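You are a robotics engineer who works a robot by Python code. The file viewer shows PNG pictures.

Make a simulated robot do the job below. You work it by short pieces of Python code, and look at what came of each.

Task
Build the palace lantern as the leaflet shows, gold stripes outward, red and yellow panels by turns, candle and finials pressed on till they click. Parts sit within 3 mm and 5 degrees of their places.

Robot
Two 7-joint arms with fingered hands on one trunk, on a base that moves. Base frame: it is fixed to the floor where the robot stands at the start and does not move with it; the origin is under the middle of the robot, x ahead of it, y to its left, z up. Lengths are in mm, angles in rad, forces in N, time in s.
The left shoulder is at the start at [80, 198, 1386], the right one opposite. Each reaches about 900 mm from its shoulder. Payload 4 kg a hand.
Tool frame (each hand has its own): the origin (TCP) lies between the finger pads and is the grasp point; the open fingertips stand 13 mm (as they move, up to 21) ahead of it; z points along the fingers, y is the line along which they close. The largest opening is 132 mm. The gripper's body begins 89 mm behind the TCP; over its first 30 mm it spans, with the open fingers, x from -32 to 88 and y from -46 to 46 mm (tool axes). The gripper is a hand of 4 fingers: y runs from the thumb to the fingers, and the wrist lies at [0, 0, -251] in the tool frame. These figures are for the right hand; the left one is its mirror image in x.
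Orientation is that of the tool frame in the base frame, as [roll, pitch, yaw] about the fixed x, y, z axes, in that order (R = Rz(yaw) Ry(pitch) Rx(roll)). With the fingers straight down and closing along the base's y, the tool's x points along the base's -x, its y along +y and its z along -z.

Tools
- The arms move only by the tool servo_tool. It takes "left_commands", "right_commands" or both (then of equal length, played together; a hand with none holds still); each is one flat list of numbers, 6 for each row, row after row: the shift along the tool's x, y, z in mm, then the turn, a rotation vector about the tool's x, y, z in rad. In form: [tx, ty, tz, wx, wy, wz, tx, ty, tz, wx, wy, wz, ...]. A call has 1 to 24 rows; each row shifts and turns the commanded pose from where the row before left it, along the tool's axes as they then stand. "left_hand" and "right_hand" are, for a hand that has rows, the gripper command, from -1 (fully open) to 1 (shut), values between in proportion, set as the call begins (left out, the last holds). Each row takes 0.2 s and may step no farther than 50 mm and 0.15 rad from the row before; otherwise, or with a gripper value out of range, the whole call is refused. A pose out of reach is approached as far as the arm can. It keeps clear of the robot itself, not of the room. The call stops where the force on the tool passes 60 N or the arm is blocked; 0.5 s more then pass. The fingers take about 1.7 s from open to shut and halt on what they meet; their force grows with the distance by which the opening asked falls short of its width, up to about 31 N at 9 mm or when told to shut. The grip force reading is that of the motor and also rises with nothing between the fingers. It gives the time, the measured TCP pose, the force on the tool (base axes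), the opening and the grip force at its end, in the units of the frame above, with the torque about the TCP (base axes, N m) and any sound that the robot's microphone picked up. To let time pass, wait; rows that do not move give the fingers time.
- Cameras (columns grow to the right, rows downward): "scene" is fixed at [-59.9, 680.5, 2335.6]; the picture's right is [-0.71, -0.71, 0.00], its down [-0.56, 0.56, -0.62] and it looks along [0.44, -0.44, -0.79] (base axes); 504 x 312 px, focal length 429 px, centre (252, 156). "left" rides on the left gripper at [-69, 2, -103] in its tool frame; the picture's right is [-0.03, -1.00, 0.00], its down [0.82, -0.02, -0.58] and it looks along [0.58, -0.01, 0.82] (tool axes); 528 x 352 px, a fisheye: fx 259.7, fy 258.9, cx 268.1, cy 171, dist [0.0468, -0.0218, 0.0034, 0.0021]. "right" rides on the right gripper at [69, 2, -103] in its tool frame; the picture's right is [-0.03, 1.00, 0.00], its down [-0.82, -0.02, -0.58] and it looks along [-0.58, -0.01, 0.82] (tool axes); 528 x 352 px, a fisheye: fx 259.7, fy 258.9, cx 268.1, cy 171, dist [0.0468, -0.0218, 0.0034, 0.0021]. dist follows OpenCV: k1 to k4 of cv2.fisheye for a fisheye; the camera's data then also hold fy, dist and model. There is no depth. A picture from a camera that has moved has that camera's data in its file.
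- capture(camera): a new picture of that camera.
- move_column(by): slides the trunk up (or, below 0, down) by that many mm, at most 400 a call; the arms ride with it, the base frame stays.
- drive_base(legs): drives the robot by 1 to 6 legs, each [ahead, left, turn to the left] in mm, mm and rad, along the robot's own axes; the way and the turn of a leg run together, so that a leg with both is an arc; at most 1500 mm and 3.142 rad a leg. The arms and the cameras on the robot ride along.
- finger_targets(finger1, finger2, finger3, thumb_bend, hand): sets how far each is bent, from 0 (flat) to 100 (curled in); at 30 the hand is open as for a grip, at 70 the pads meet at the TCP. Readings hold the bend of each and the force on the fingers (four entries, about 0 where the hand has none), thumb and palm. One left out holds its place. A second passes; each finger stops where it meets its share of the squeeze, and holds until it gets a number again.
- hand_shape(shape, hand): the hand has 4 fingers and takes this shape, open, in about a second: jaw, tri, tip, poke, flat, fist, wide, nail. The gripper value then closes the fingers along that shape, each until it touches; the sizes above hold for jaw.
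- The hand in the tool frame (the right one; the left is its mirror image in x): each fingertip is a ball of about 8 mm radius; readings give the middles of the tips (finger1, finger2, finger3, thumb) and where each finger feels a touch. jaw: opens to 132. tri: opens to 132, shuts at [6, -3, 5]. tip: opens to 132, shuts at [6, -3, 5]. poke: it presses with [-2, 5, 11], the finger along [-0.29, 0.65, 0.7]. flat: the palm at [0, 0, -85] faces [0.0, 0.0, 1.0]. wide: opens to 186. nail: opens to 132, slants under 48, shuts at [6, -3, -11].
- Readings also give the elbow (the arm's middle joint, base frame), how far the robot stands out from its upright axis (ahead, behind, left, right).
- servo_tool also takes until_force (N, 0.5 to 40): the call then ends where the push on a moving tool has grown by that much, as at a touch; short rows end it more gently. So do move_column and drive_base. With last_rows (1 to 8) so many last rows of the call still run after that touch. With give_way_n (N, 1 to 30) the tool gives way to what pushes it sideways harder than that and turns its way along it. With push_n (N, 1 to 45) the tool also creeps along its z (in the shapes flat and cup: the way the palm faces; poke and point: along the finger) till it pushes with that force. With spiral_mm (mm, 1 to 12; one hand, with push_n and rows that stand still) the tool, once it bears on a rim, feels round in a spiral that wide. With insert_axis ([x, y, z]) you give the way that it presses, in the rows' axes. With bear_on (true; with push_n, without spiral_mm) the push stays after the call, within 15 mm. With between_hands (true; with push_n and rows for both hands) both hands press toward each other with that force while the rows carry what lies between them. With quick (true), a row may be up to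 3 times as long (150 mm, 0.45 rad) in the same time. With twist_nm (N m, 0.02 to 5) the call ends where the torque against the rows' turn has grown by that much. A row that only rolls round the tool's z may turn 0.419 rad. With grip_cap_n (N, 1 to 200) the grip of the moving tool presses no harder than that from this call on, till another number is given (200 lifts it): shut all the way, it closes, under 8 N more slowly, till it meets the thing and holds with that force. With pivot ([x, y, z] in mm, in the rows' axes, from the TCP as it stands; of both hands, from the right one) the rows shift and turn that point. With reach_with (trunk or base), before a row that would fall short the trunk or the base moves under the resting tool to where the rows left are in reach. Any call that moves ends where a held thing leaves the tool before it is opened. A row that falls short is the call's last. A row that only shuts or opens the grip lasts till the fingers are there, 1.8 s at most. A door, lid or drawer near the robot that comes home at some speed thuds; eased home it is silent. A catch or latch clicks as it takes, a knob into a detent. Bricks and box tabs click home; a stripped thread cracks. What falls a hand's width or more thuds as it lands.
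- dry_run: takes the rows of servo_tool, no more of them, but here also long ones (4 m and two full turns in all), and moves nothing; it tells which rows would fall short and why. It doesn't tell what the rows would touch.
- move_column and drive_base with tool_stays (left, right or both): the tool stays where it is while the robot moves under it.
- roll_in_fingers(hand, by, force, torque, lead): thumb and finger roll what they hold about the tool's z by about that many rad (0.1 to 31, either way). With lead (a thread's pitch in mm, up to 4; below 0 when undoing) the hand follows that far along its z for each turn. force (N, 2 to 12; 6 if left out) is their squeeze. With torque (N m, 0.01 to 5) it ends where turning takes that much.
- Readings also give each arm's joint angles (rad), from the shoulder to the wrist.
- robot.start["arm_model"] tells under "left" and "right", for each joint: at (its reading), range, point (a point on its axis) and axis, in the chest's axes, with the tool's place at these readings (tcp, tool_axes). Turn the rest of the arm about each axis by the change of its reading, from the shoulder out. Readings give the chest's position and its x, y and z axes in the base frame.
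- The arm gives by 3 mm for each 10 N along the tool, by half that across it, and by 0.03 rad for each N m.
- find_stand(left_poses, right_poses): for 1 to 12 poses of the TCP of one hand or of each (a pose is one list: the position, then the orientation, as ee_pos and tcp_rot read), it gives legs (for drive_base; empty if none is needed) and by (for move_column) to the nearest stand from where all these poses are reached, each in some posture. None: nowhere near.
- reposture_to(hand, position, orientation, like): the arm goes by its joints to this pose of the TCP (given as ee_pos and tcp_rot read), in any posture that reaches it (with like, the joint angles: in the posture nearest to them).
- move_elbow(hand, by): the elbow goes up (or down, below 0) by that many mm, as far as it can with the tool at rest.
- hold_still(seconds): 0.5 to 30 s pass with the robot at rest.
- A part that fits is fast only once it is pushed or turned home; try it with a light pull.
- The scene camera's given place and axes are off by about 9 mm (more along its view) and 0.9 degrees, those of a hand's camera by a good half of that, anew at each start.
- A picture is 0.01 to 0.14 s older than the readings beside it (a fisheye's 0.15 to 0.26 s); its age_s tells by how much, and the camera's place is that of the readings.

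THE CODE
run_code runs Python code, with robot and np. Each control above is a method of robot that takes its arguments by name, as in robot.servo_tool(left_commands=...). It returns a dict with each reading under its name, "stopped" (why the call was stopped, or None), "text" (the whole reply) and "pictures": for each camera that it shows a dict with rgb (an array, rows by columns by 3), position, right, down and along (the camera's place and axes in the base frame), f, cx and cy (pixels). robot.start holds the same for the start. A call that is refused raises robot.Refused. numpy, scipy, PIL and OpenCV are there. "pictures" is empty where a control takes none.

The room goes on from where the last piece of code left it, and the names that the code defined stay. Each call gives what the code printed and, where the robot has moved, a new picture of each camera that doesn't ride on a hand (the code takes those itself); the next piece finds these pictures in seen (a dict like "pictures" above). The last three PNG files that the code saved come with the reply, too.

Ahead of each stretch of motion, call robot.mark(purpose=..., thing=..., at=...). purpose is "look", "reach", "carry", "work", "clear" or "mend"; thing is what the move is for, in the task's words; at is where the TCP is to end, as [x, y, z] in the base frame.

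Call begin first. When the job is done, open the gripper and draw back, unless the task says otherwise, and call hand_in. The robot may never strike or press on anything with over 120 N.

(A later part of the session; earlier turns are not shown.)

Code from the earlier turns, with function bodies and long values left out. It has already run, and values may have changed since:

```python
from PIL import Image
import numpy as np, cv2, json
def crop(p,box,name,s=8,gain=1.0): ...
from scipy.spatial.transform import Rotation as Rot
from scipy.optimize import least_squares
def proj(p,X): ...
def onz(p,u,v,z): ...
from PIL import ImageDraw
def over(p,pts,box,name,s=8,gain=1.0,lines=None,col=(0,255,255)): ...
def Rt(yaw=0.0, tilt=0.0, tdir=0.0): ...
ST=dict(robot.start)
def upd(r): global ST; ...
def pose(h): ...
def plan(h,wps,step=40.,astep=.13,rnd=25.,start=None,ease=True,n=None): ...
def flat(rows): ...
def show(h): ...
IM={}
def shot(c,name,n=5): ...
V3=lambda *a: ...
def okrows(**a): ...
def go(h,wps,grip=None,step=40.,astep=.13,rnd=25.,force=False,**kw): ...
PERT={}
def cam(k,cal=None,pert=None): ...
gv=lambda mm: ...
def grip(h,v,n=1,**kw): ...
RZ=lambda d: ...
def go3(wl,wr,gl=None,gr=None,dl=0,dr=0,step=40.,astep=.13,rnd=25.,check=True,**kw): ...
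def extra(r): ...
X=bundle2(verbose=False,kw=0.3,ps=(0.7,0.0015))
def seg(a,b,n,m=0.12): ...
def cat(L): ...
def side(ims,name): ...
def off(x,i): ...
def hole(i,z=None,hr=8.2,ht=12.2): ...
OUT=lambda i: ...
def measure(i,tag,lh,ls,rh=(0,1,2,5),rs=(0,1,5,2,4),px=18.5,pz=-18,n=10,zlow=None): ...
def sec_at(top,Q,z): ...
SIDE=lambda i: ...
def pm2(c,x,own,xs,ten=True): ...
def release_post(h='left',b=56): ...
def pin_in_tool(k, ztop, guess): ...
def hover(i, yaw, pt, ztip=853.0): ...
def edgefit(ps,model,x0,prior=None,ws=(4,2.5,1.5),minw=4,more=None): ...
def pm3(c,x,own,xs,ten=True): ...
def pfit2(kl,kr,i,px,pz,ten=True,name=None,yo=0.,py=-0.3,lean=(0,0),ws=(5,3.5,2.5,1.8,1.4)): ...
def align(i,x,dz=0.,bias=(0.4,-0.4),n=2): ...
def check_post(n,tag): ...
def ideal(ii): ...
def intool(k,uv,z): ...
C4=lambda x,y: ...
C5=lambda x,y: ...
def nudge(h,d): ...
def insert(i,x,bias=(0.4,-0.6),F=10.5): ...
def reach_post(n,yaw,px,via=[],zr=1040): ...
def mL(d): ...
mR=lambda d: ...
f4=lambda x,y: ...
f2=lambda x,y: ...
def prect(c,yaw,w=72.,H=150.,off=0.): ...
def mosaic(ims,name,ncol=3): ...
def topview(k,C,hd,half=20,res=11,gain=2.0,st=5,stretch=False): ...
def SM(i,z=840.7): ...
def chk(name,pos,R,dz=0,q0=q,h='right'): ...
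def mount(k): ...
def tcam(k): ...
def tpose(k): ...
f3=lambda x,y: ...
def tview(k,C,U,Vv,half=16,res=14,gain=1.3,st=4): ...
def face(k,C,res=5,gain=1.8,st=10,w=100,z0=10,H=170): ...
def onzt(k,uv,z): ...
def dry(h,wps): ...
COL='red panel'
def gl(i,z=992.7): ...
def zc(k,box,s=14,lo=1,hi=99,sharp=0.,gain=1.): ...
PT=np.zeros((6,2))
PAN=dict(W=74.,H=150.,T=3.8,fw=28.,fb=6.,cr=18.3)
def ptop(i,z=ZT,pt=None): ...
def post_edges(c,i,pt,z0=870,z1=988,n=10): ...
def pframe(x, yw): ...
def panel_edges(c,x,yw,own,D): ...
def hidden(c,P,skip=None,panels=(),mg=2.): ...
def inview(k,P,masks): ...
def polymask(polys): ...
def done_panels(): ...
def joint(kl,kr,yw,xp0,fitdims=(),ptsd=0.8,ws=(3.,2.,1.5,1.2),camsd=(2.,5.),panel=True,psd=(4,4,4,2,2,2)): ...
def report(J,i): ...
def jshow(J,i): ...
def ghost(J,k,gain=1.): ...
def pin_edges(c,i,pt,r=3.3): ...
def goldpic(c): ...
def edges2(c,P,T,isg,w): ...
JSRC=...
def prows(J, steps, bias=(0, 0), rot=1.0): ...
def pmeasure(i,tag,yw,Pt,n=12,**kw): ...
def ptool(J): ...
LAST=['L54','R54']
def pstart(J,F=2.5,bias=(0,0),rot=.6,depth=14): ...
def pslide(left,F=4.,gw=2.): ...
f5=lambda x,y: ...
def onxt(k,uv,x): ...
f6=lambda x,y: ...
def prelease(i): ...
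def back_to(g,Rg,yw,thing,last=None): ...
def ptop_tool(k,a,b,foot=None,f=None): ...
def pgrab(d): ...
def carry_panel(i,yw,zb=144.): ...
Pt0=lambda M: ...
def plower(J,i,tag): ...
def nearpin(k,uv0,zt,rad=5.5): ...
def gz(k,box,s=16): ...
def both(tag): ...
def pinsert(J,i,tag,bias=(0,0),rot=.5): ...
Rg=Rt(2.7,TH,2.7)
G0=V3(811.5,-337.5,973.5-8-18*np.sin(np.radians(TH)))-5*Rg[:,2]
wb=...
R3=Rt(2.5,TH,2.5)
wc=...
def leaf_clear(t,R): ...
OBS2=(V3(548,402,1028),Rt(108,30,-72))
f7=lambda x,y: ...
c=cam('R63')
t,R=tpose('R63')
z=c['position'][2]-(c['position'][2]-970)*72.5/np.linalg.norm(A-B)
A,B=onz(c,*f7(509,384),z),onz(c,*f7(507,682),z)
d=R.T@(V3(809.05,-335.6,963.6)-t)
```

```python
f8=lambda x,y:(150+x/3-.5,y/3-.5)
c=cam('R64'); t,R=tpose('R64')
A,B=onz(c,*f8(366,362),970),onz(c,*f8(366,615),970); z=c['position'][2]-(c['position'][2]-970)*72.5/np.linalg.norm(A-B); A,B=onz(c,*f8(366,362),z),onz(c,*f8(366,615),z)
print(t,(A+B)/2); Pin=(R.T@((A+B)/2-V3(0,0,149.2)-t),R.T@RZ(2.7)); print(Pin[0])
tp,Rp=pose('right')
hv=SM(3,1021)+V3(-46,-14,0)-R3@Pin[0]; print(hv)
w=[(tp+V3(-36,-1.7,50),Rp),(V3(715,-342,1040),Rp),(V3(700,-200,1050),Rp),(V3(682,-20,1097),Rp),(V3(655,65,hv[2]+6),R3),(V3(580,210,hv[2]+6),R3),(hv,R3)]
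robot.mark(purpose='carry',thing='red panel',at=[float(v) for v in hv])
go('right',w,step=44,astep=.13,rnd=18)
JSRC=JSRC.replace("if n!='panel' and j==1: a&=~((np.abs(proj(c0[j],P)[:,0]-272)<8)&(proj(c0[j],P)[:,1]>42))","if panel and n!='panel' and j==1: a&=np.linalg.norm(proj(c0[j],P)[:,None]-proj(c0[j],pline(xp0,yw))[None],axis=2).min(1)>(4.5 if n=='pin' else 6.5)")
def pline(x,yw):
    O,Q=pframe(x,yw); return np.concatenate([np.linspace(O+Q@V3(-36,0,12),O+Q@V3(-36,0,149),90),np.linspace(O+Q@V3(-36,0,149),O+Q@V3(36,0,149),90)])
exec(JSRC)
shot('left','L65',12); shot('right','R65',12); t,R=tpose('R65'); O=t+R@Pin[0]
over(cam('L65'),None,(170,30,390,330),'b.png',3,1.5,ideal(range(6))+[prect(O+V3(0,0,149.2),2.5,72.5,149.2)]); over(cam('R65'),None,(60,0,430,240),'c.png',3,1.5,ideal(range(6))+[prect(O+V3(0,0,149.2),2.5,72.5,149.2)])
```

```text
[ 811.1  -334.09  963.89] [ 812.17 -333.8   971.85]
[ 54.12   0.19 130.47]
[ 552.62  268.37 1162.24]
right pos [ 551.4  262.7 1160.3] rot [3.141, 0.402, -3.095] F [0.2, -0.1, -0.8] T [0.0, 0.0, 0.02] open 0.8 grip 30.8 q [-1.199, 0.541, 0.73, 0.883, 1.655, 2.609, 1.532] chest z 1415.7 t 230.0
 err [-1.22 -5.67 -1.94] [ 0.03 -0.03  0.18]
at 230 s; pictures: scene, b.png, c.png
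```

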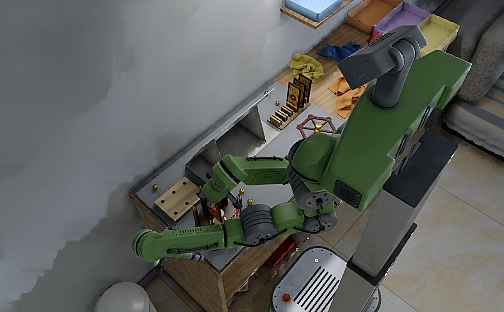

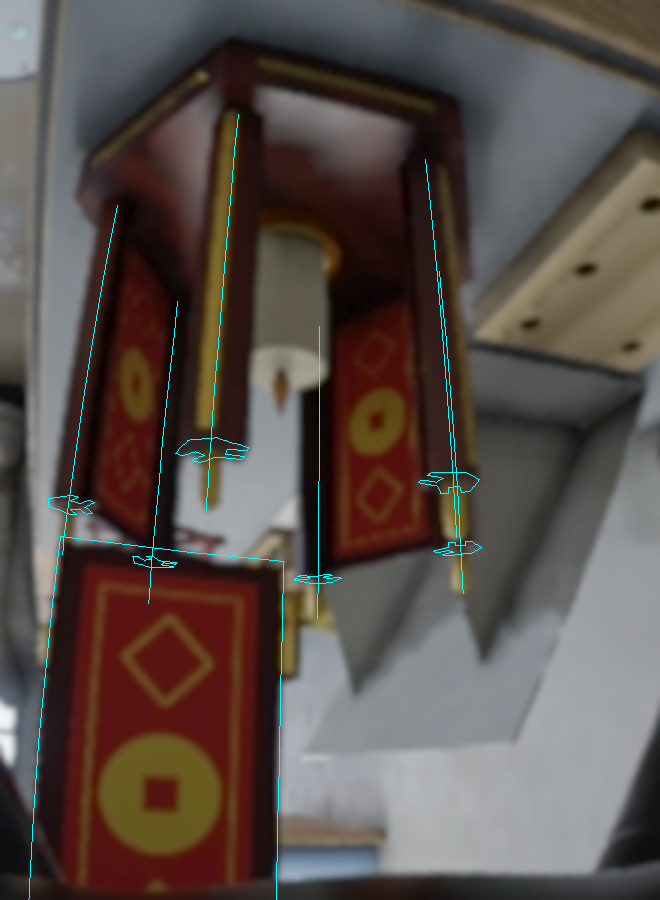

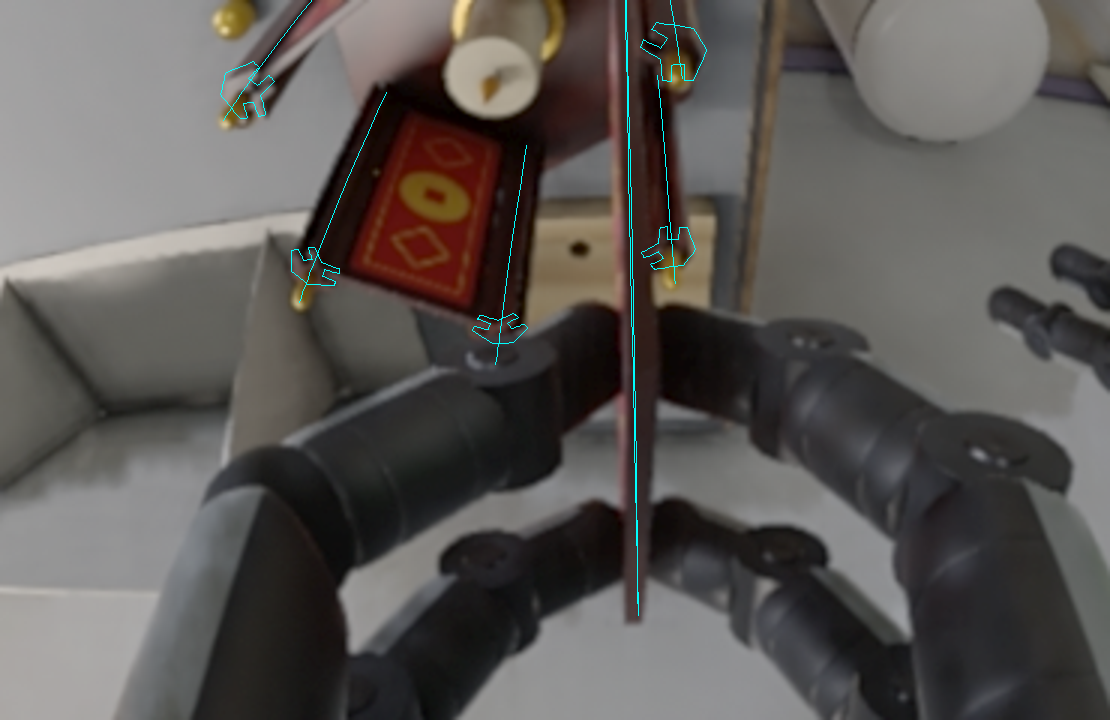

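```python
_pe=panel_edges
def panel_edges(c,x,yw,own,D):
    P0=_pe(c,x,yw,own,D)
    if not own or not FACE: return P0
    O,Q=pframe(x,yw); P=lambda u,v,z:O+Q@V3(u,v,z); w,H,t=D['W']/2,D['H'],D['T']/2
    return cat([P0,seg(P(w,FACE*t,3),P(w,FACE*t,H-30),10,.02),seg(P(-w,FACE*t,0),P(w,FACE*t,0),8,.05)])
FACE=1
t,R=tpose('R65'); Qp=R@Pin[1]@Rot.from_euler('x',-1.4,degrees=True).as_matrix(); top=t+R@(Pin[0]+Pin[1][:,2]*149.2)-V3(0,0,1.5); O=top-149.2*Qp[:,2]
x0=np.r_[O,np.degrees(Rot.from_matrix(RZ(2.5).T@Qp).as_rotvec())]
for k in('L65','R65'): PERT.pop(k,None)
J=joint('L65','R65',2.5,x0,ptsd=.6,ws=(3.,2.5,2.,1.5,1.2),camsd=(3.,6.)); report(J,3); print(ptool(J)[0]); LAST[:]='L65','R65'
over(cam('L65'),J['pts'][0],(170,30,390,330),'b.png',4,1.5); over(cam('R65'),J['pts'][1],(120,0,330,220),'c.png',5,1.5); zc('R65',(250,0,300,130),8,sharp=.5).save('a.png')
```

```text
med 0.17 dL [-1.22  1.12  1.4   0.72  0.87  2.79] dR [-0.26  1.32  2.07 -0.83  7.18 -0.68] dims {}
span 85.02 offset (chord,normal,up) [-49.09 -19.35  32.05] turns (about chord,normal,up) deg [-1.41 -0.04 -1.62] sd [0.35 0.42 0.25 0.15 0.18 0.18]
post tops [[0.56, -0.29], [0.15, 0.38], [-0.26, -0.03], [-0.06, 0.32], [-0.02, -0.09], [-0.21, -0.34]]
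[ 52.09  -3.4  129.8 ]
at 230 s; pictures: b.png, c.png, a.png
```

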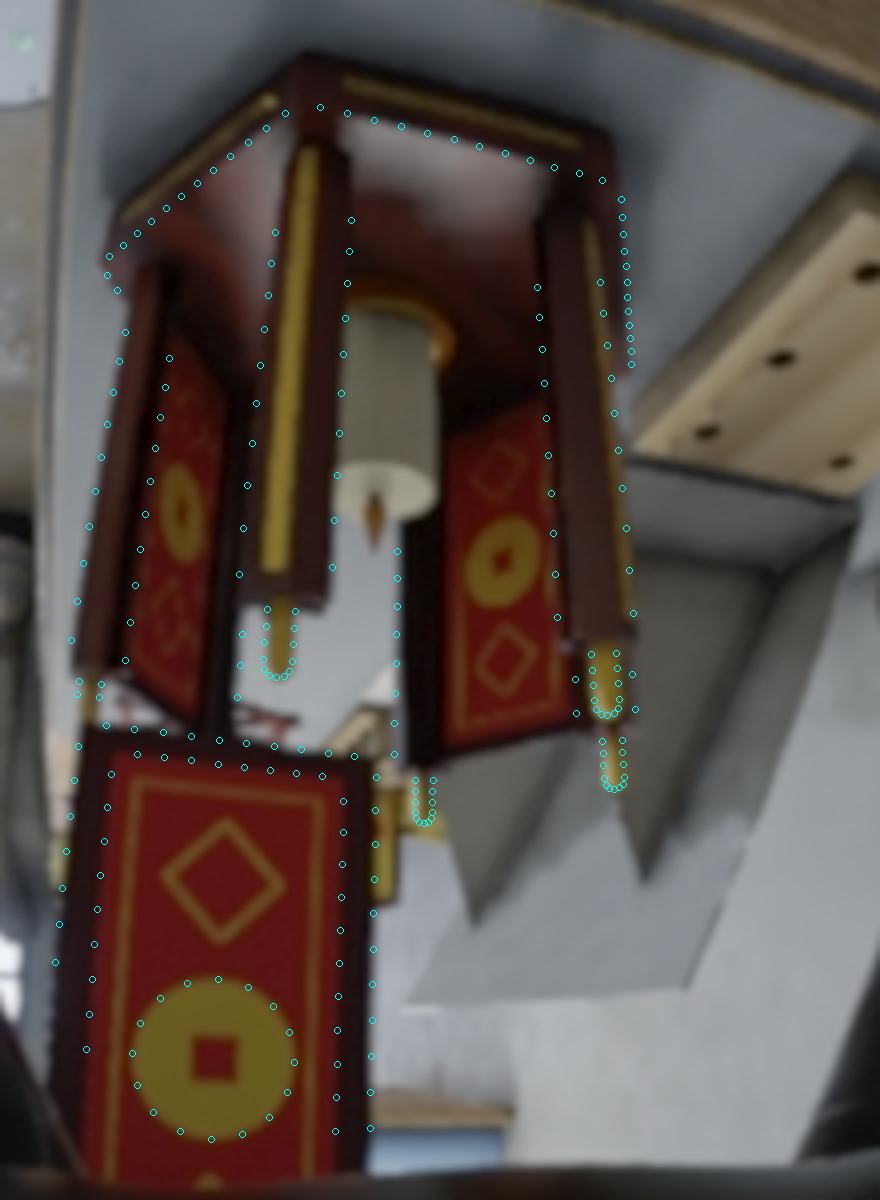

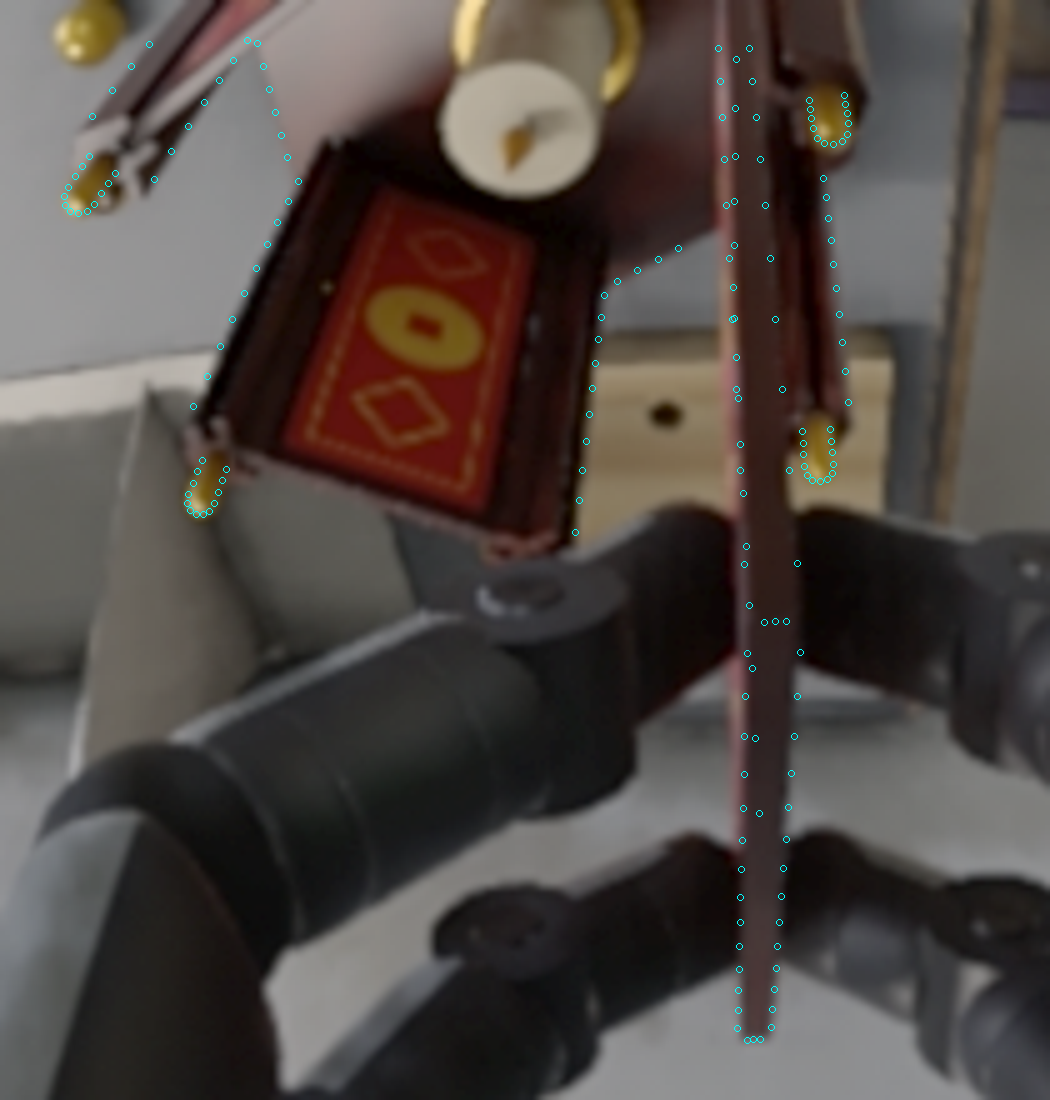

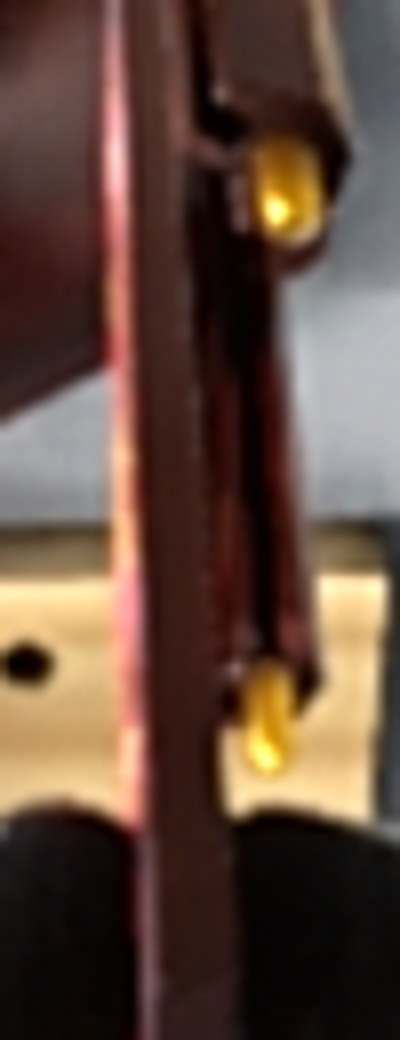

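```python
FACE=-1
J=joint('L65','R65',2.5,J['xp'],ptsd=.6,ws=(2.,1.5,1.2,1.),camsd=(3.,6.)); report(J,3); print(ptool(J)[0])
over(cam('R65'),J['pts'][1],(245,0,305,215),'c.png',6,1.5)
```

```text
med 0.15 dL [-0.39  1.7  -0.62 -4.83  0.4   0.66] dR [ 0.2  -0.73  0.85  1.83  2.23  0.86] dims {}
span 85.5 offset (chord,normal,up) [-49.88 -16.38  32.66] turns (about chord,normal,up) deg [-0.12  0.33 -0.85] sd [0.35 0.41 0.25 0.14 0.18 0.18]
post tops [[0.39, -0.44], [0.12, 0.06], [-0.42, -0.03], [-0.07, 0.22], [0.44, -0.06], [0.28, -0.3]]
[ 52.3   -0.29 129.73]
at 230 s; pictures: c.png
```

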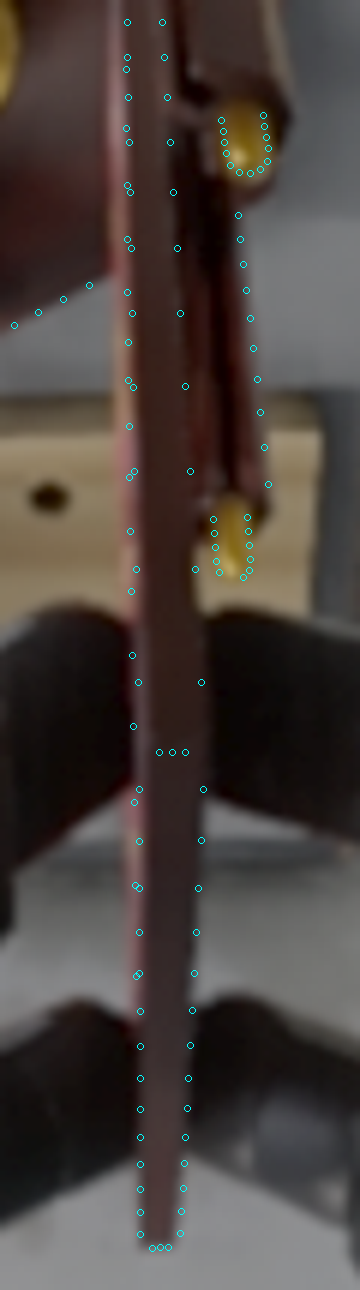

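```python
def strip(k,u0=258,u1=286,v0=0,v1=215,sx=20,sy=5,gain=1.6):
    a=IM[k]['rgb'][v0:v1,u0:u1]; a=(255*np.clip(a/200.,0,1)**(1/gain)).astype(np.uint8)
    im=Image.fromarray(a).resize(((u1-u0)*sx,(v1-v0)*sy),Image.BICUBIC); d=ImageDraw.Draw(im)
    for u in range(u0+2,u1,4): d.line([(u-u0+.5)*sx,0,(u-u0+.5)*sx,8],fill=(0,255,255)); d.text(((u-u0+.5)*sx-8,10),str(u),fill=(0,255,255))
    return im
shot('right','R65',24)
side([strip('R65'),strip('R64')],'a.png')
np.set_printoptions(linewidth=200)
for v in(3,15,30,45,60,80,95): print(v,IM['R65']['rgb'][v-1:v+2,259:280,0].mean(0).round().astype(int))
```

```text
3 [45 45 46 50 66 73 52 38 37 37 40 47 47 38 26 17 19 28 31 31 30]
15 [ 46  46  47  59  91 109  87  51  36  37  38  42  51  54  43  25  11   7   5   6  10]
30 [35 36 37 44 66 88 84 56 36 32 32 33 33 29 19 11  8  7  6  6  7]
45 [25 26 31 44 69 90 90 66 39 30 29 30 30 31 29 23 16 17 15 10  6]
60 [ 71  72  73  75  84 105 109  84  49  30  28  27  27  28  29  29  25  21  21  23  21]
80 [105 104 104 106 111 119 119 105  76  43  27  27  27  27  28  28  30  30  28  29  35]
95 [103 104 104 104 105 111 125 126  99  61  36  26  24  24  23  23  22  26  55  92 106]
at 230 s; pictures: a.png
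```

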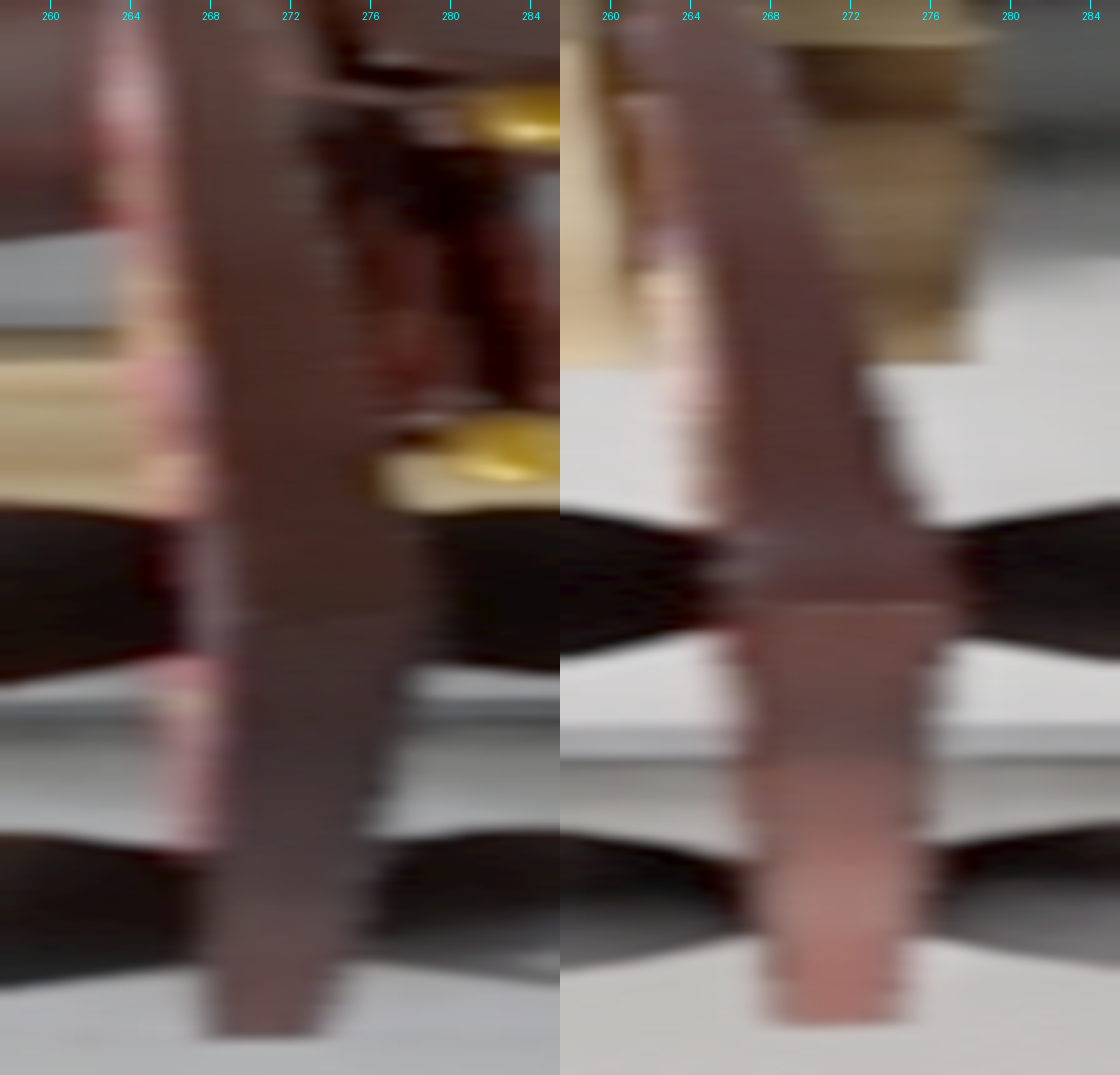

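```python
from scipy.special import erf
def planefit(ks,Pt,vr=(2,200),gam=1.,T0=3.9,verbose=True,fitT=True,ex=2.6):
    # Pt: panel in the tool frame (foot middle, axes). Returns it with offset across, lean and yaw refined from the hand's own pictures
    O0,Q0=Pt; c=tcam(ks[0]); H,w=PAN['H'],PAN['W']/2; s=np.linspace(0,1,60)[:,None]
    def pose_(x):
        Q=Q0@Rot.from_rotvec([np.radians(x[1]),0,np.radians(x[2])]).as_matrix(); top=O0+Q0[:,2]*H+Q0[:,1]*x[0]; return top-Q[:,2]*H,Q
    def curves(x,vs):
        O,Q=pose_(x); t=x[3]/2; out=[]
        for path in(((-w,0),(-w,H),(w,H)),((-w,0),(w,0),(w,H))):
            for sg in(-1,1):
                q=np.array([(a,sg*t,b) for a,b in path]); L=np.concatenate([q[0]+s*(q[1]-q[0]),q[1]+s[1:]*(q[2]-q[1])]); uv=proj(c,O+L@Q.T); out.append(np.interp(vs,uv[:,1],uv[:,0]))
        l,r,l2,r2=out
        if (l>r).all(): l,r,l2,r2=r,l,r2,l2
        return np.stack([np.minimum(l,l2),l,r,np.maximum(r,r2)],1)
    O,Q=Pt; v0=proj(c,(O+Q@V3(-w,0,0))[None])[0,1]; v1=proj(c,(O+Q@V3(w,0,H))[None])[0,1]
    vs=np.arange(int(max(vr[0],v0+3)),int(min(vr[1],v1-2)),2); x=np.array([0,0,0,T0,.9]); A=[255*(IM[k]['rgb']/255.)**gam for k in ks]
    for it in range(3):
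        cu=curves(x,vs); u0=np.round(cu[:,0]-ex).astype(int); u1=np.round(cu[:,3]+ex).astype(int)
        def f(x):
            cu=curves(x,vs); res=[]
            for j,v in enumerate(vs):
                u=np.arange(u0[j],u1[j]+1); Cc=.5*(1+erf((u[:,None]-cu[j])/(x[4]*2**.5))); B=np.c_[1-Cc[:,0],Cc[:,:3]-Cc[:,1:],Cc[:,3]]
                Rg_=np.array([[-.5,1,-.5,0,0],[0,0,-.5,1,-.5]])*.06; Bi=np.linalg.pinv(np.vstack([B,Rg_]))[:,:len(u)]
                for a in A:
                    y=a[v,u]; e=np.vstack([B@(Bi@y)-y,Rg_@(Bi@y)]); e=e.ravel(); n2=e@e; sc=3.*len(e)*(1 if gam==1 else .4); res.append(e*np.sqrt(np.log1p(n2/sc)*sc/max(n2,1e-9)))
            return np.r_[np.concatenate(res),(x[3]-T0)*(30 if fitT else 3000)]
        sol=least_squares(f,x,diff_step=None,x_scale=[.3,.2,.2,.2,.1],max_nfev=15); x=sol.x
    O,Q=pose_(x)
    if verbose: print(ks,'gam',gam,'x',x,'cost',round(sol.cost),'foot',O,'top',O+Q[:,2]*H,'foot near/far y',(O-Q[:,0]*w)[1].round(2),(O+Q[:,0]*w)[1].round(2))
    return O,Q
Pa=ptool(J); Pb=(Pa[0]+Pa[1][:,1]*-2.,Pa[1]@Rot.from_euler('x',-.8,degrees=True).as_matrix())
for g in(1.,2.2):
    P1=planefit(['R65'],Pa,gam=g); P2=planefit(['R65'],Pb,gam=g)
```

```text
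['R65'] gam 1.0 x [-0.01  0.09 -0.28  3.84  0.86] cost 8923 foot [ 52.3   -0.08 129.73] top [-5.67  0.42 -7.75] foot near/far y 0.89 -1.05
['R65'] gam 1.0 x [-0.14  0.13 -0.55  3.9   0.94] cost 10568 foot [ 52.33  -2.09 129.71] top [-5.66  0.37 -7.74] foot near/far y -0.94 -3.23
['R65'] gam 2.2 x [-0.02 -0.62 -0.43  4.17  0.86] cost 1390 foot [ 52.33  -1.94 129.7 ] top [-5.67  0.41 -7.75] foot near/far y -0.87 -3.0
['R65'] gam 2.2 x [-0.1   0.18 -0.43  4.17  0.86] cost 1390 foot [ 52.33  -1.94 129.71] top [-5.66  0.41 -7.74] foot near/far y -0.87 -3.0
at 230 s; pictures: none, as the robot has not moved
```

```python
JSRC=JSRC.replace("psd=(4,4,4,2,2,2)):","psd=(4,4,4,2,2,2),ptl=None,ptw=None):").replace("*1.5*sc*.7,(x-x0)/sd]","*1.5*sc*.7,(x-x0)/sd,tcon(x)]").replace("    x=x0.copy()\n","""    x=x0.copy(); tc=tcam(kr); ax=lambda c:np.array([c['right'],c['down'],c['along']]).T
    def tcon(x):
        if ptl is None: return []
        c=cs(x)[1]; R=ax(c)@ax(tc).T; t=c['position']-R@tc['position']; O,Q=pframe(x[24:30],yw); O=R.T@(O-t); Q=R.T@Q
        d=np.array([ptl[1].T@(O+Q@q-ptl[0]-ptl[1]@q) for q in(V3(-36,0,0),V3(36,0,0),V3(0,0,149))])
        return np.r_[d[:,1]/.06,[] if ptw is None else np.r_[d[0,0],d[2,0],d[2,2]]/ptw]
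""")
exec(JSRC)
P3=planefit(['R65'],Pa,gam=2.2); FACE=0
J=joint('L65','R65',2.5,J['xp'],ptsd=.6,ws=(2.,1.5,1.2),camsd=(3.,6.),ptl=P3); report(J,3); print(ptool(J)[0])
# the same plane fit on the two panels that went in freely
_=planefit(['R54','R55'],(V3(-.82,1.16,139.42),Rot.from_rotvec(np.radians([-.39,-.77,1.35])).as_matrix()@np.diag([-1,1,-1.])),gam=2.2)
_=planefit(['R60','R61'],(V3(-2.61,-1.61,144.74),Rot.from_rotvec(np.radians([.7,-.3,.3])).as_matrix()@np.diag([-1,1,-1.])),gam=2.2)
```

```text
['R65'] gam 2.2 x [-0.02 -0.62 -0.43  4.17  0.86] cost 1390 foot [ 52.33  -1.94 129.7 ] top [-5.67  0.41 -7.75] foot near/far y -0.87 -3.0
med 0.17 dL [ 0.23 -0.61  0.05  1.33 -0.67 -0.77] dR [ 0.45  0.5  -0.31 -1.92  0.81  0.68] dims {}
span 85.2 offset (chord,normal,up) [-49.52 -17.99  32.36] turns (about chord,normal,up) deg [-0.85  0.14 -1.23] sd [0.35 0.4  0.25 0.13 0.18 0.17]
post tops [[0.59, -0.25], [0.28, 0.26], [-0.37, -0.03], [-0.02, 0.35], [0.19, -0.01], [0.04, -0.29]]
[ 52.32  -1.91 129.61]
['R54', 'R55'] gam 2.2 x [-0.05  0.11  0.2   4.15  0.81] cost 2137 foot [ -0.82   1.38 139.42] top [ 1.2   0.12 -9.76] foot near/far y 2.11 0.66
['R60', 'R61'] gam 2.2 x [0.09 0.04 0.13 4.02 0.83] cost 2412 foot [ -2.61  -1.42 144.74] top [-1.83  0.3  -4.45] foot near/far y -1.31 -1.52
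at 230 s; pictures: none, as the robot has not moved
```

```python
def plower(J,i,tag,ptl=None,**kw):
    t,R=tpose(J['kr']); O,Q=pframe(J['xp'],J['yw']); W=Rot.from_matrix(J['F']@Q.T).as_matrix(); h0=O[2]-J['m'][2]
    at=lambda hh:(J['m']+V3(0,0,hh)+W@(t-O),W@R)
    robot.mark(purpose='carry',thing=COL,at=[float(v) for v in at(4)[0]])
    rows=plan('right',[at(max(25.,h0-4)),at(4.)],step=13,astep=.05,rnd=3,start=(t,R))[0]
    assert okrows(right_commands=flat(rows))
    r=upd(robot.servo_tool(right_commands=flat(rows))); extra(r); show('right')
    return pmeasure(i,tag,J['yw'],ptool(J),ptsd=.5,ptl=ptool(J),**kw)
PT[:]=J['pt']*.8
J=plower(J,3,'66',ptw=np.array([.5,.5,.5]))
over(cam('R66'),J['pts'][1],(120,0,330,220),'c.png',5,1.5)
P4=planefit(['R66'],ptool(J),gam=2.2)
```

```text
right pos [ 598.9  280.7 1134.1] rot [3.129, 0.407, -3.085] F [-0.9, 0.4, 0.8] T [-0.02, -0.05, -0.02] open 0.8 grip 30.9 q [-1.126, 0.679, 0.487, 0.909, 1.873, 2.372, 1.679] chest z 1415.4 t 232.4
med 0.15 dL [ 0.11 -0.4   0.53 -1.48  0.91  1.32] dR [-0.2   1.31 -0.01  1.57 -0.43  0.17] dims {}
span 86.04 offset (chord,normal,up) [-0.05  0.33  5.06] turns (about chord,normal,up) deg [-0.04 -0.03  0.05] sd [0.29 0.33 0.26 0.13 0.15 0.16]
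post tops [[0.62, -0.17], [0.43, 0.03], [-0.46, 0.06], [-0.35, 0.56], [0.72, -0.26], [0.37, -0.45]]
in tool [ 52.11  -1.92 129.71]
['R66'] gam 2.2 x [ 0.   -0.03  0.11  4.13  0.8 ] cost 1401 foot [ 52.11  -1.99 129.71] top [-5.21  0.38 -8.02] foot near/far y -1.02 -2.97
at 232 s; pictures: scene, a.png, c.png
```

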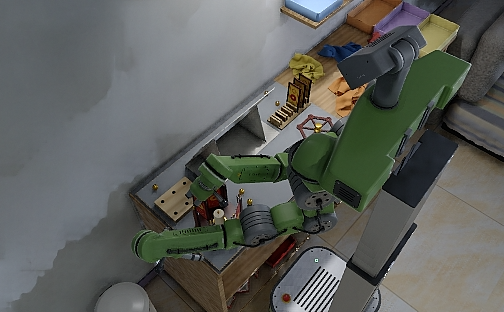

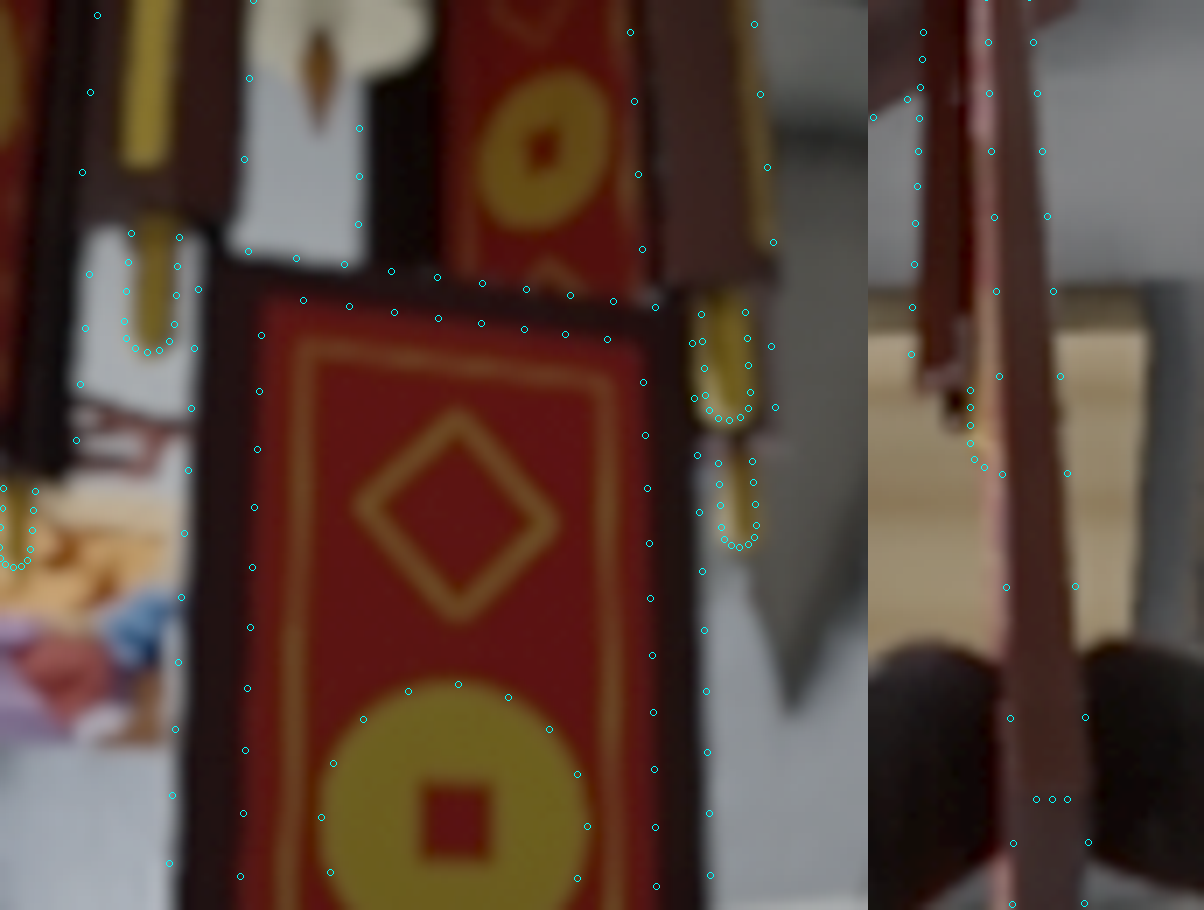

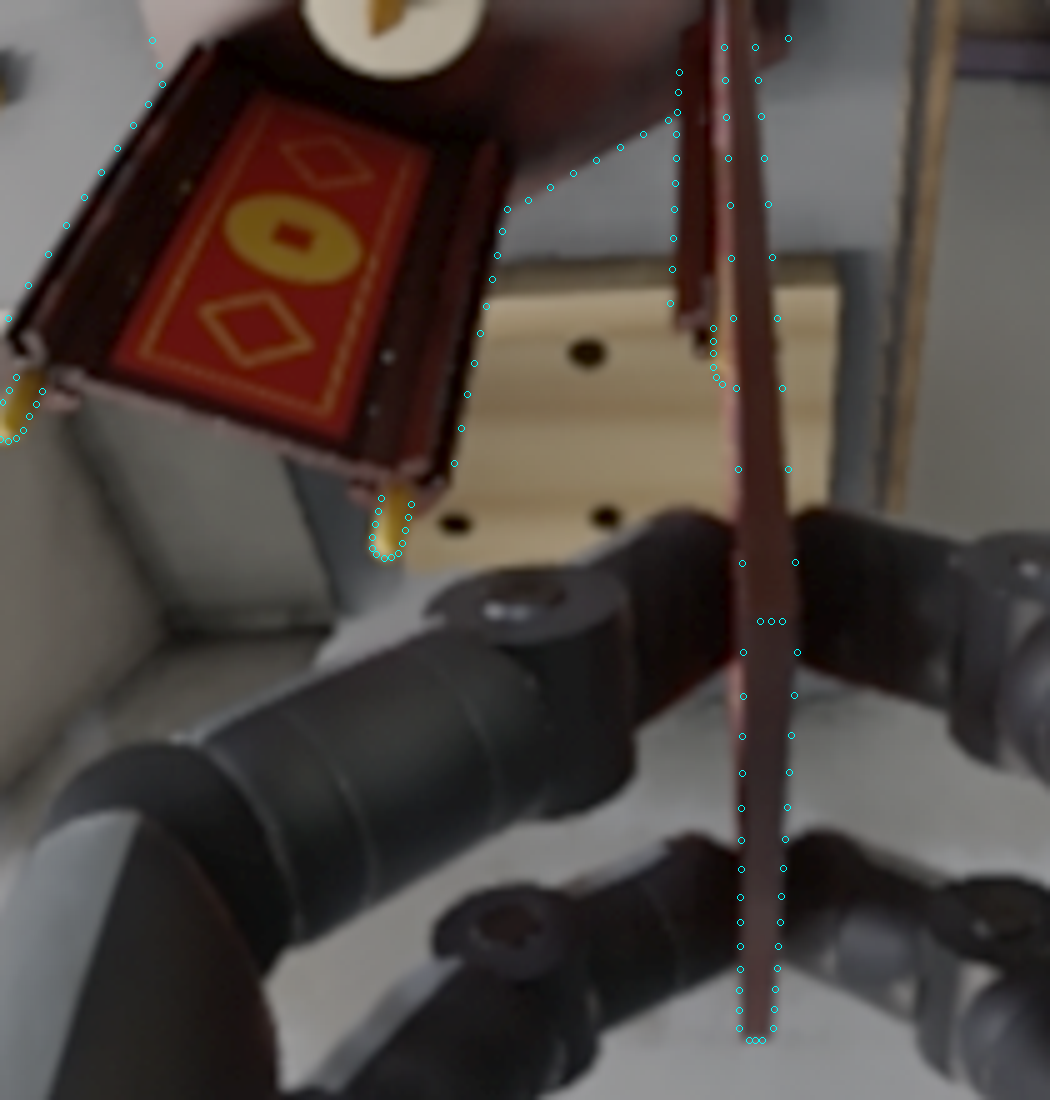

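```python
t,R=pose('right'); s_=dry('right',[(t+V3(0,0,-162),R)]); print(s_); assert 'every row' in s_
r=pinsert(J,3,'67')
```

```text
every row is in reach
right pos [ 599.7  281.6 1117.9] rot [3.129, 0.407, -3.085] F [0.5, 0.4, -0.8] T [0.0, 0.0, -0.01] open 0.8 grip 30.8 q [-1.126, 0.679, 0.44, 0.922, 1.915, 2.314, 1.731] chest z 1415.4 t 235.0
foot now at -11.1 None
STOPPED: stopped in row 14 (right hand): the force on the tool changed by as much as was asked; the commanded pose now lies on the row's line, as far along as the tool got
{'stopped in row 14 (right hand)': "the force on the tool changed by as much as was asked; the commanded pose now lies on the row's line, as far along as the tool got"} []
right pos [599.2 282.6 981.1] rot [3.129, 0.407, -3.083] F [-0.3, 0.0, 2.0] T [0.01, -0.02, 0.01] open 1.4 grip 30.6 q [-1.126, 0.679, 0.162, 0.89, 2.182, 1.871, 2.098] chest z 1415.3 t 241.7
to go 4.1 stopped in row 14 (right hand): the force on the tool changed by as much as was asked; the commanded pose now lies on the row's line, as far along as the tool got [  -0.5    1.  -136.8]
at 242 s; pictures: scene, a.png
```

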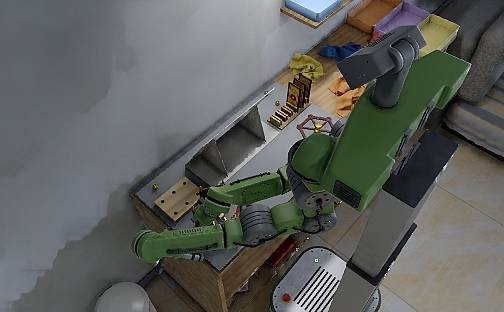

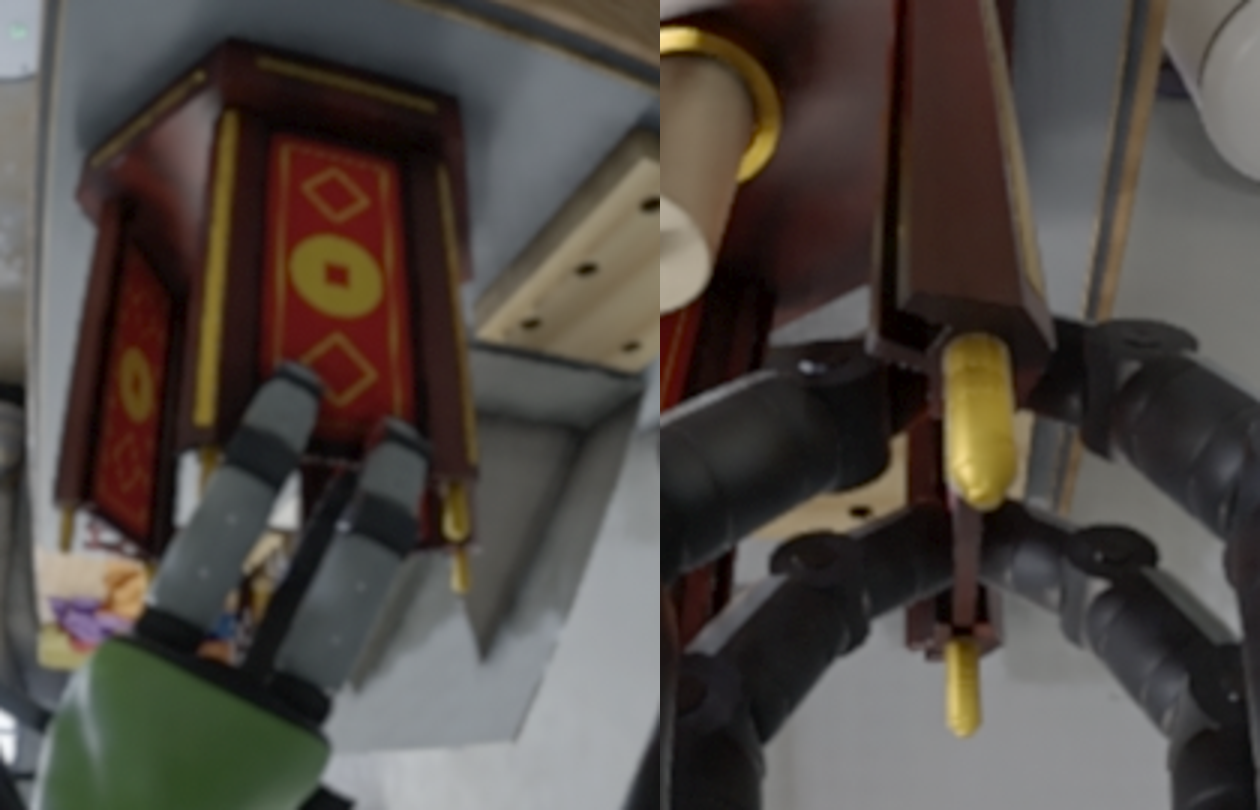

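```python
prelease(3); COL='yellow panel'
def back_to(g,Rg,yw,thing,zl=1048,Rmid=None):
    t,R=pose('right'); f=lambda a:Rt(2.7+(yw-2.7)*a)
    robot.mark(purpose='reach',thing=thing,at=[float(v) for v in g])
    w=[(V3(t[0],t[1],zl),R),(V3(670,40,zl+4),f(.7) if Rmid is None else Rmid),(V3(690,-220,1040),f(.25)),(V3(735,g[1]+25,1022),Rg),(g,Rg)]
    return go('right',w,step=46,astep=.13,rnd=22)
back_to(V3(819.5,-460,1000),Rt(2.7),2.5,COL,zl=1056,Rmid=Rt(2.6,10,2.6))
shot('left','L68',8); shot('right','R68',6)
crop(IM['L68'],(170,30,390,270),'a.png',4,1.5); crop(IM['R68'],(150,20,390,260),'b.png',4,1.5)
```

```text
{'left_mean force': [-0.22, -0.03, -0.1], 'right_mean force': [0.29, -0.1, 0.76]} []
right pos [598.9 282.3 980.7] rot [3.129, 0.407, -3.085] F [1.0, -0.2, -0.1] T [-0.02, -0.02, 0.0] open 12.3 grip 0.0 q [-1.126, 0.677, 0.162, 0.89, 2.182, 1.871, 2.1] chest z 1415.4 t 243.2
 tips [[17.4, 14.0, 5.0], [-17.8, 14.6, 5.4], [-18.2, -12.7, 5.0], [19.3, -14.2, 4.6]] [0.0, 0.0, 0.1, 0.0, 0.1, 0.0] {}
right pos [ 822.4 -460.3  994.6] rot [3.137, 0.0, -3.091] F [0.7, -0.7, 0.3] T [-0.04, 0.0, 0.0] open 13.1 grip 0.1 q [0.459, 0.572, 0.482, 0.717, 2.361, 2.213, 0.361] chest z 1416.2 t 248.5
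 err [ 2.9 -0.3 -5.4] [0.26 0.01 0.2 ]
at 248 s; pictures: scene, a.png, b.png
```

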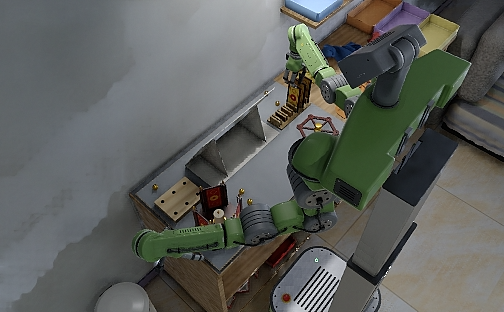

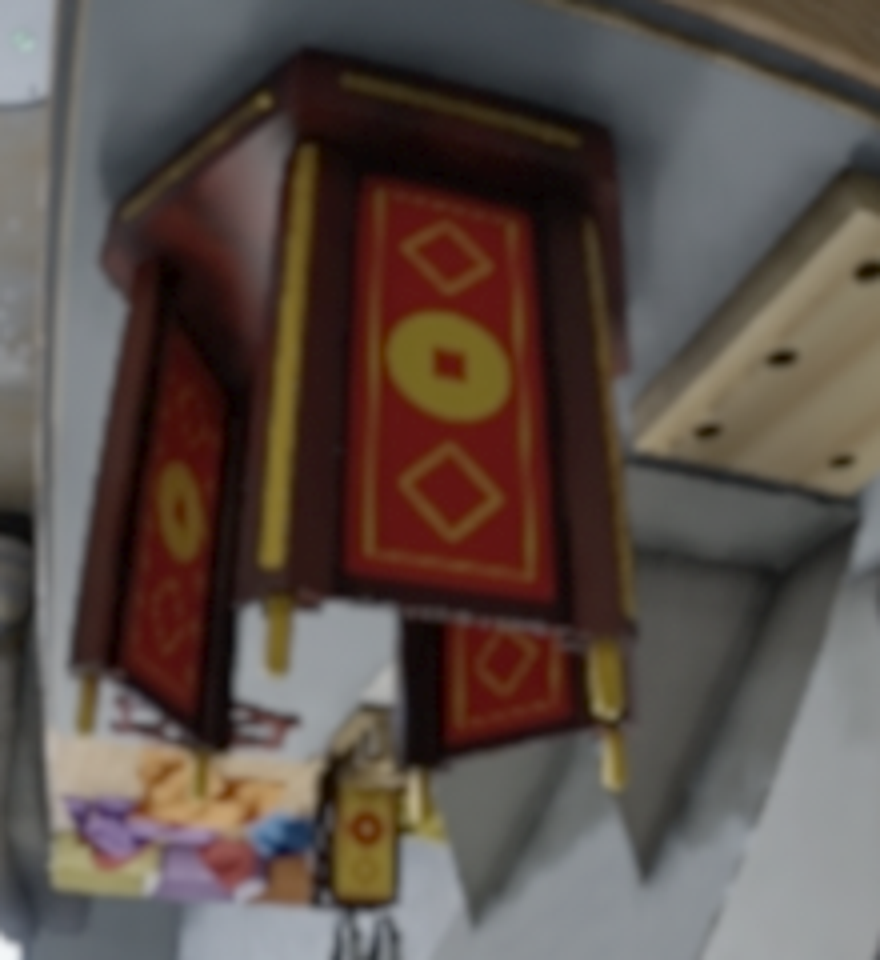

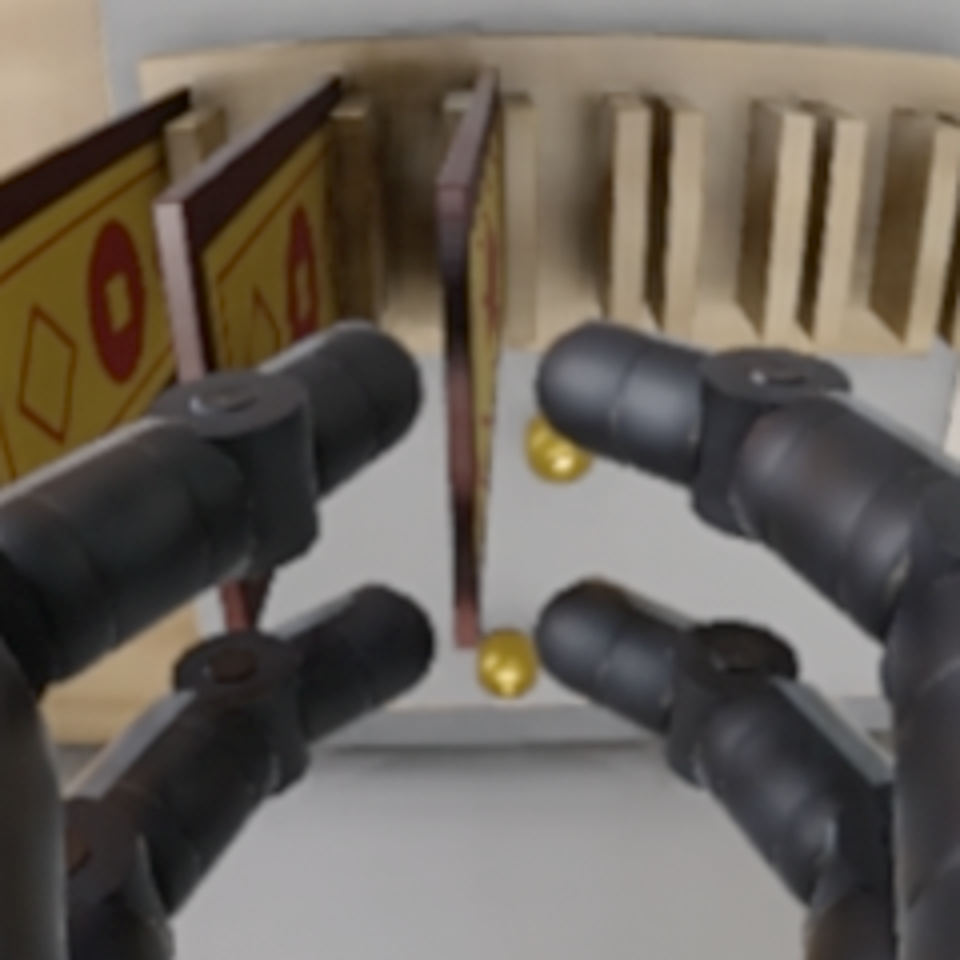

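```python
M,A,B,Fo=ptop_tool('R68',(455,187),(468,645),(490,72))
print(onzt('R68',f5(171,203),M[2]))
```

```text
top middle [ 2.21 -2.98 26.01] yaw 0.23 world [ 820.7  -461.76  969.76]
 foot [ 36.81   3.46 175.01] lean mm -6.298700547121436
[ 38.53 -39.57  26.01]
at 248 s; pictures: none, as the robot has not moved
```

```python
def pgrab2(dx,y1,y2,dz):
    rows=[[dx*.6,y1*.6,dz*.2,0,0,0],[dx*.4,y1*.4,dz*.35,0,0,0],[0,(y2-y1)*.2,dz*.3,0,0,0],[0,(y2-y1)*.8,dz*.15,0,0,0]]
    r=upd(robot.servo_tool(right_commands=flat(rows))); extra(r); show('right'); print(ST['right_finger forces'])
    assert max(ST['right_finger forces'])<2.5 and abs(ST['right_force'][2])<3
    return grip('right',1.0,n=1)
pgrab2(2.0,0.5,3.8,30.5)
shot('right','R69',6)
crop(IM['R69'],(150,20,390,260),'a.png',4,1.5)
```

```text
right pos [ 818.3 -456.7  967.3] rot [3.139, 0.002, -3.091] F [0.1, 0.0, -0.4] T [-0.02, -0.06, 0.02] open 13.1 grip 0.2 q [0.456, 0.555, 0.429, 0.737, 2.412, 2.128, 0.415] chest z 1416.2 t 250.3
[0.0, 0.0, 0.0, 0.1, 0.0, 0.0]
{'left_mean force': [-0.08, 0.02, 0.21], 'right_mean force': [-0.1, -0.02, 0.23]} []
right pos [ 818.1 -456.7  966.8] rot [3.137, 0.0, -3.091] F [-0.3, -0.6, 0.9] T [0.01, 0.01, 0.01] open 0.2 grip 31.5 q [0.456, 0.555, 0.428, 0.737, 2.412, 2.128, 0.415] chest z 1416.1 t 251.4
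 tips [[17.9, 6.7, 4.4], [-17.9, 6.8, 4.8], [-18.5, -6.8, 4.0], [18.8, -5.6, 4.1]] [19.7, 20.7, 19.7, 0.0, 20.6, 0.0] {'right_touch': [[19.4, 1.9, 3.1], [-17.8, 1.0, 5.1], [-19.4, -3.4, 4.4], [18.2, -1.8, 4.0]]}
at 251 s; pictures: scene, a.png
```

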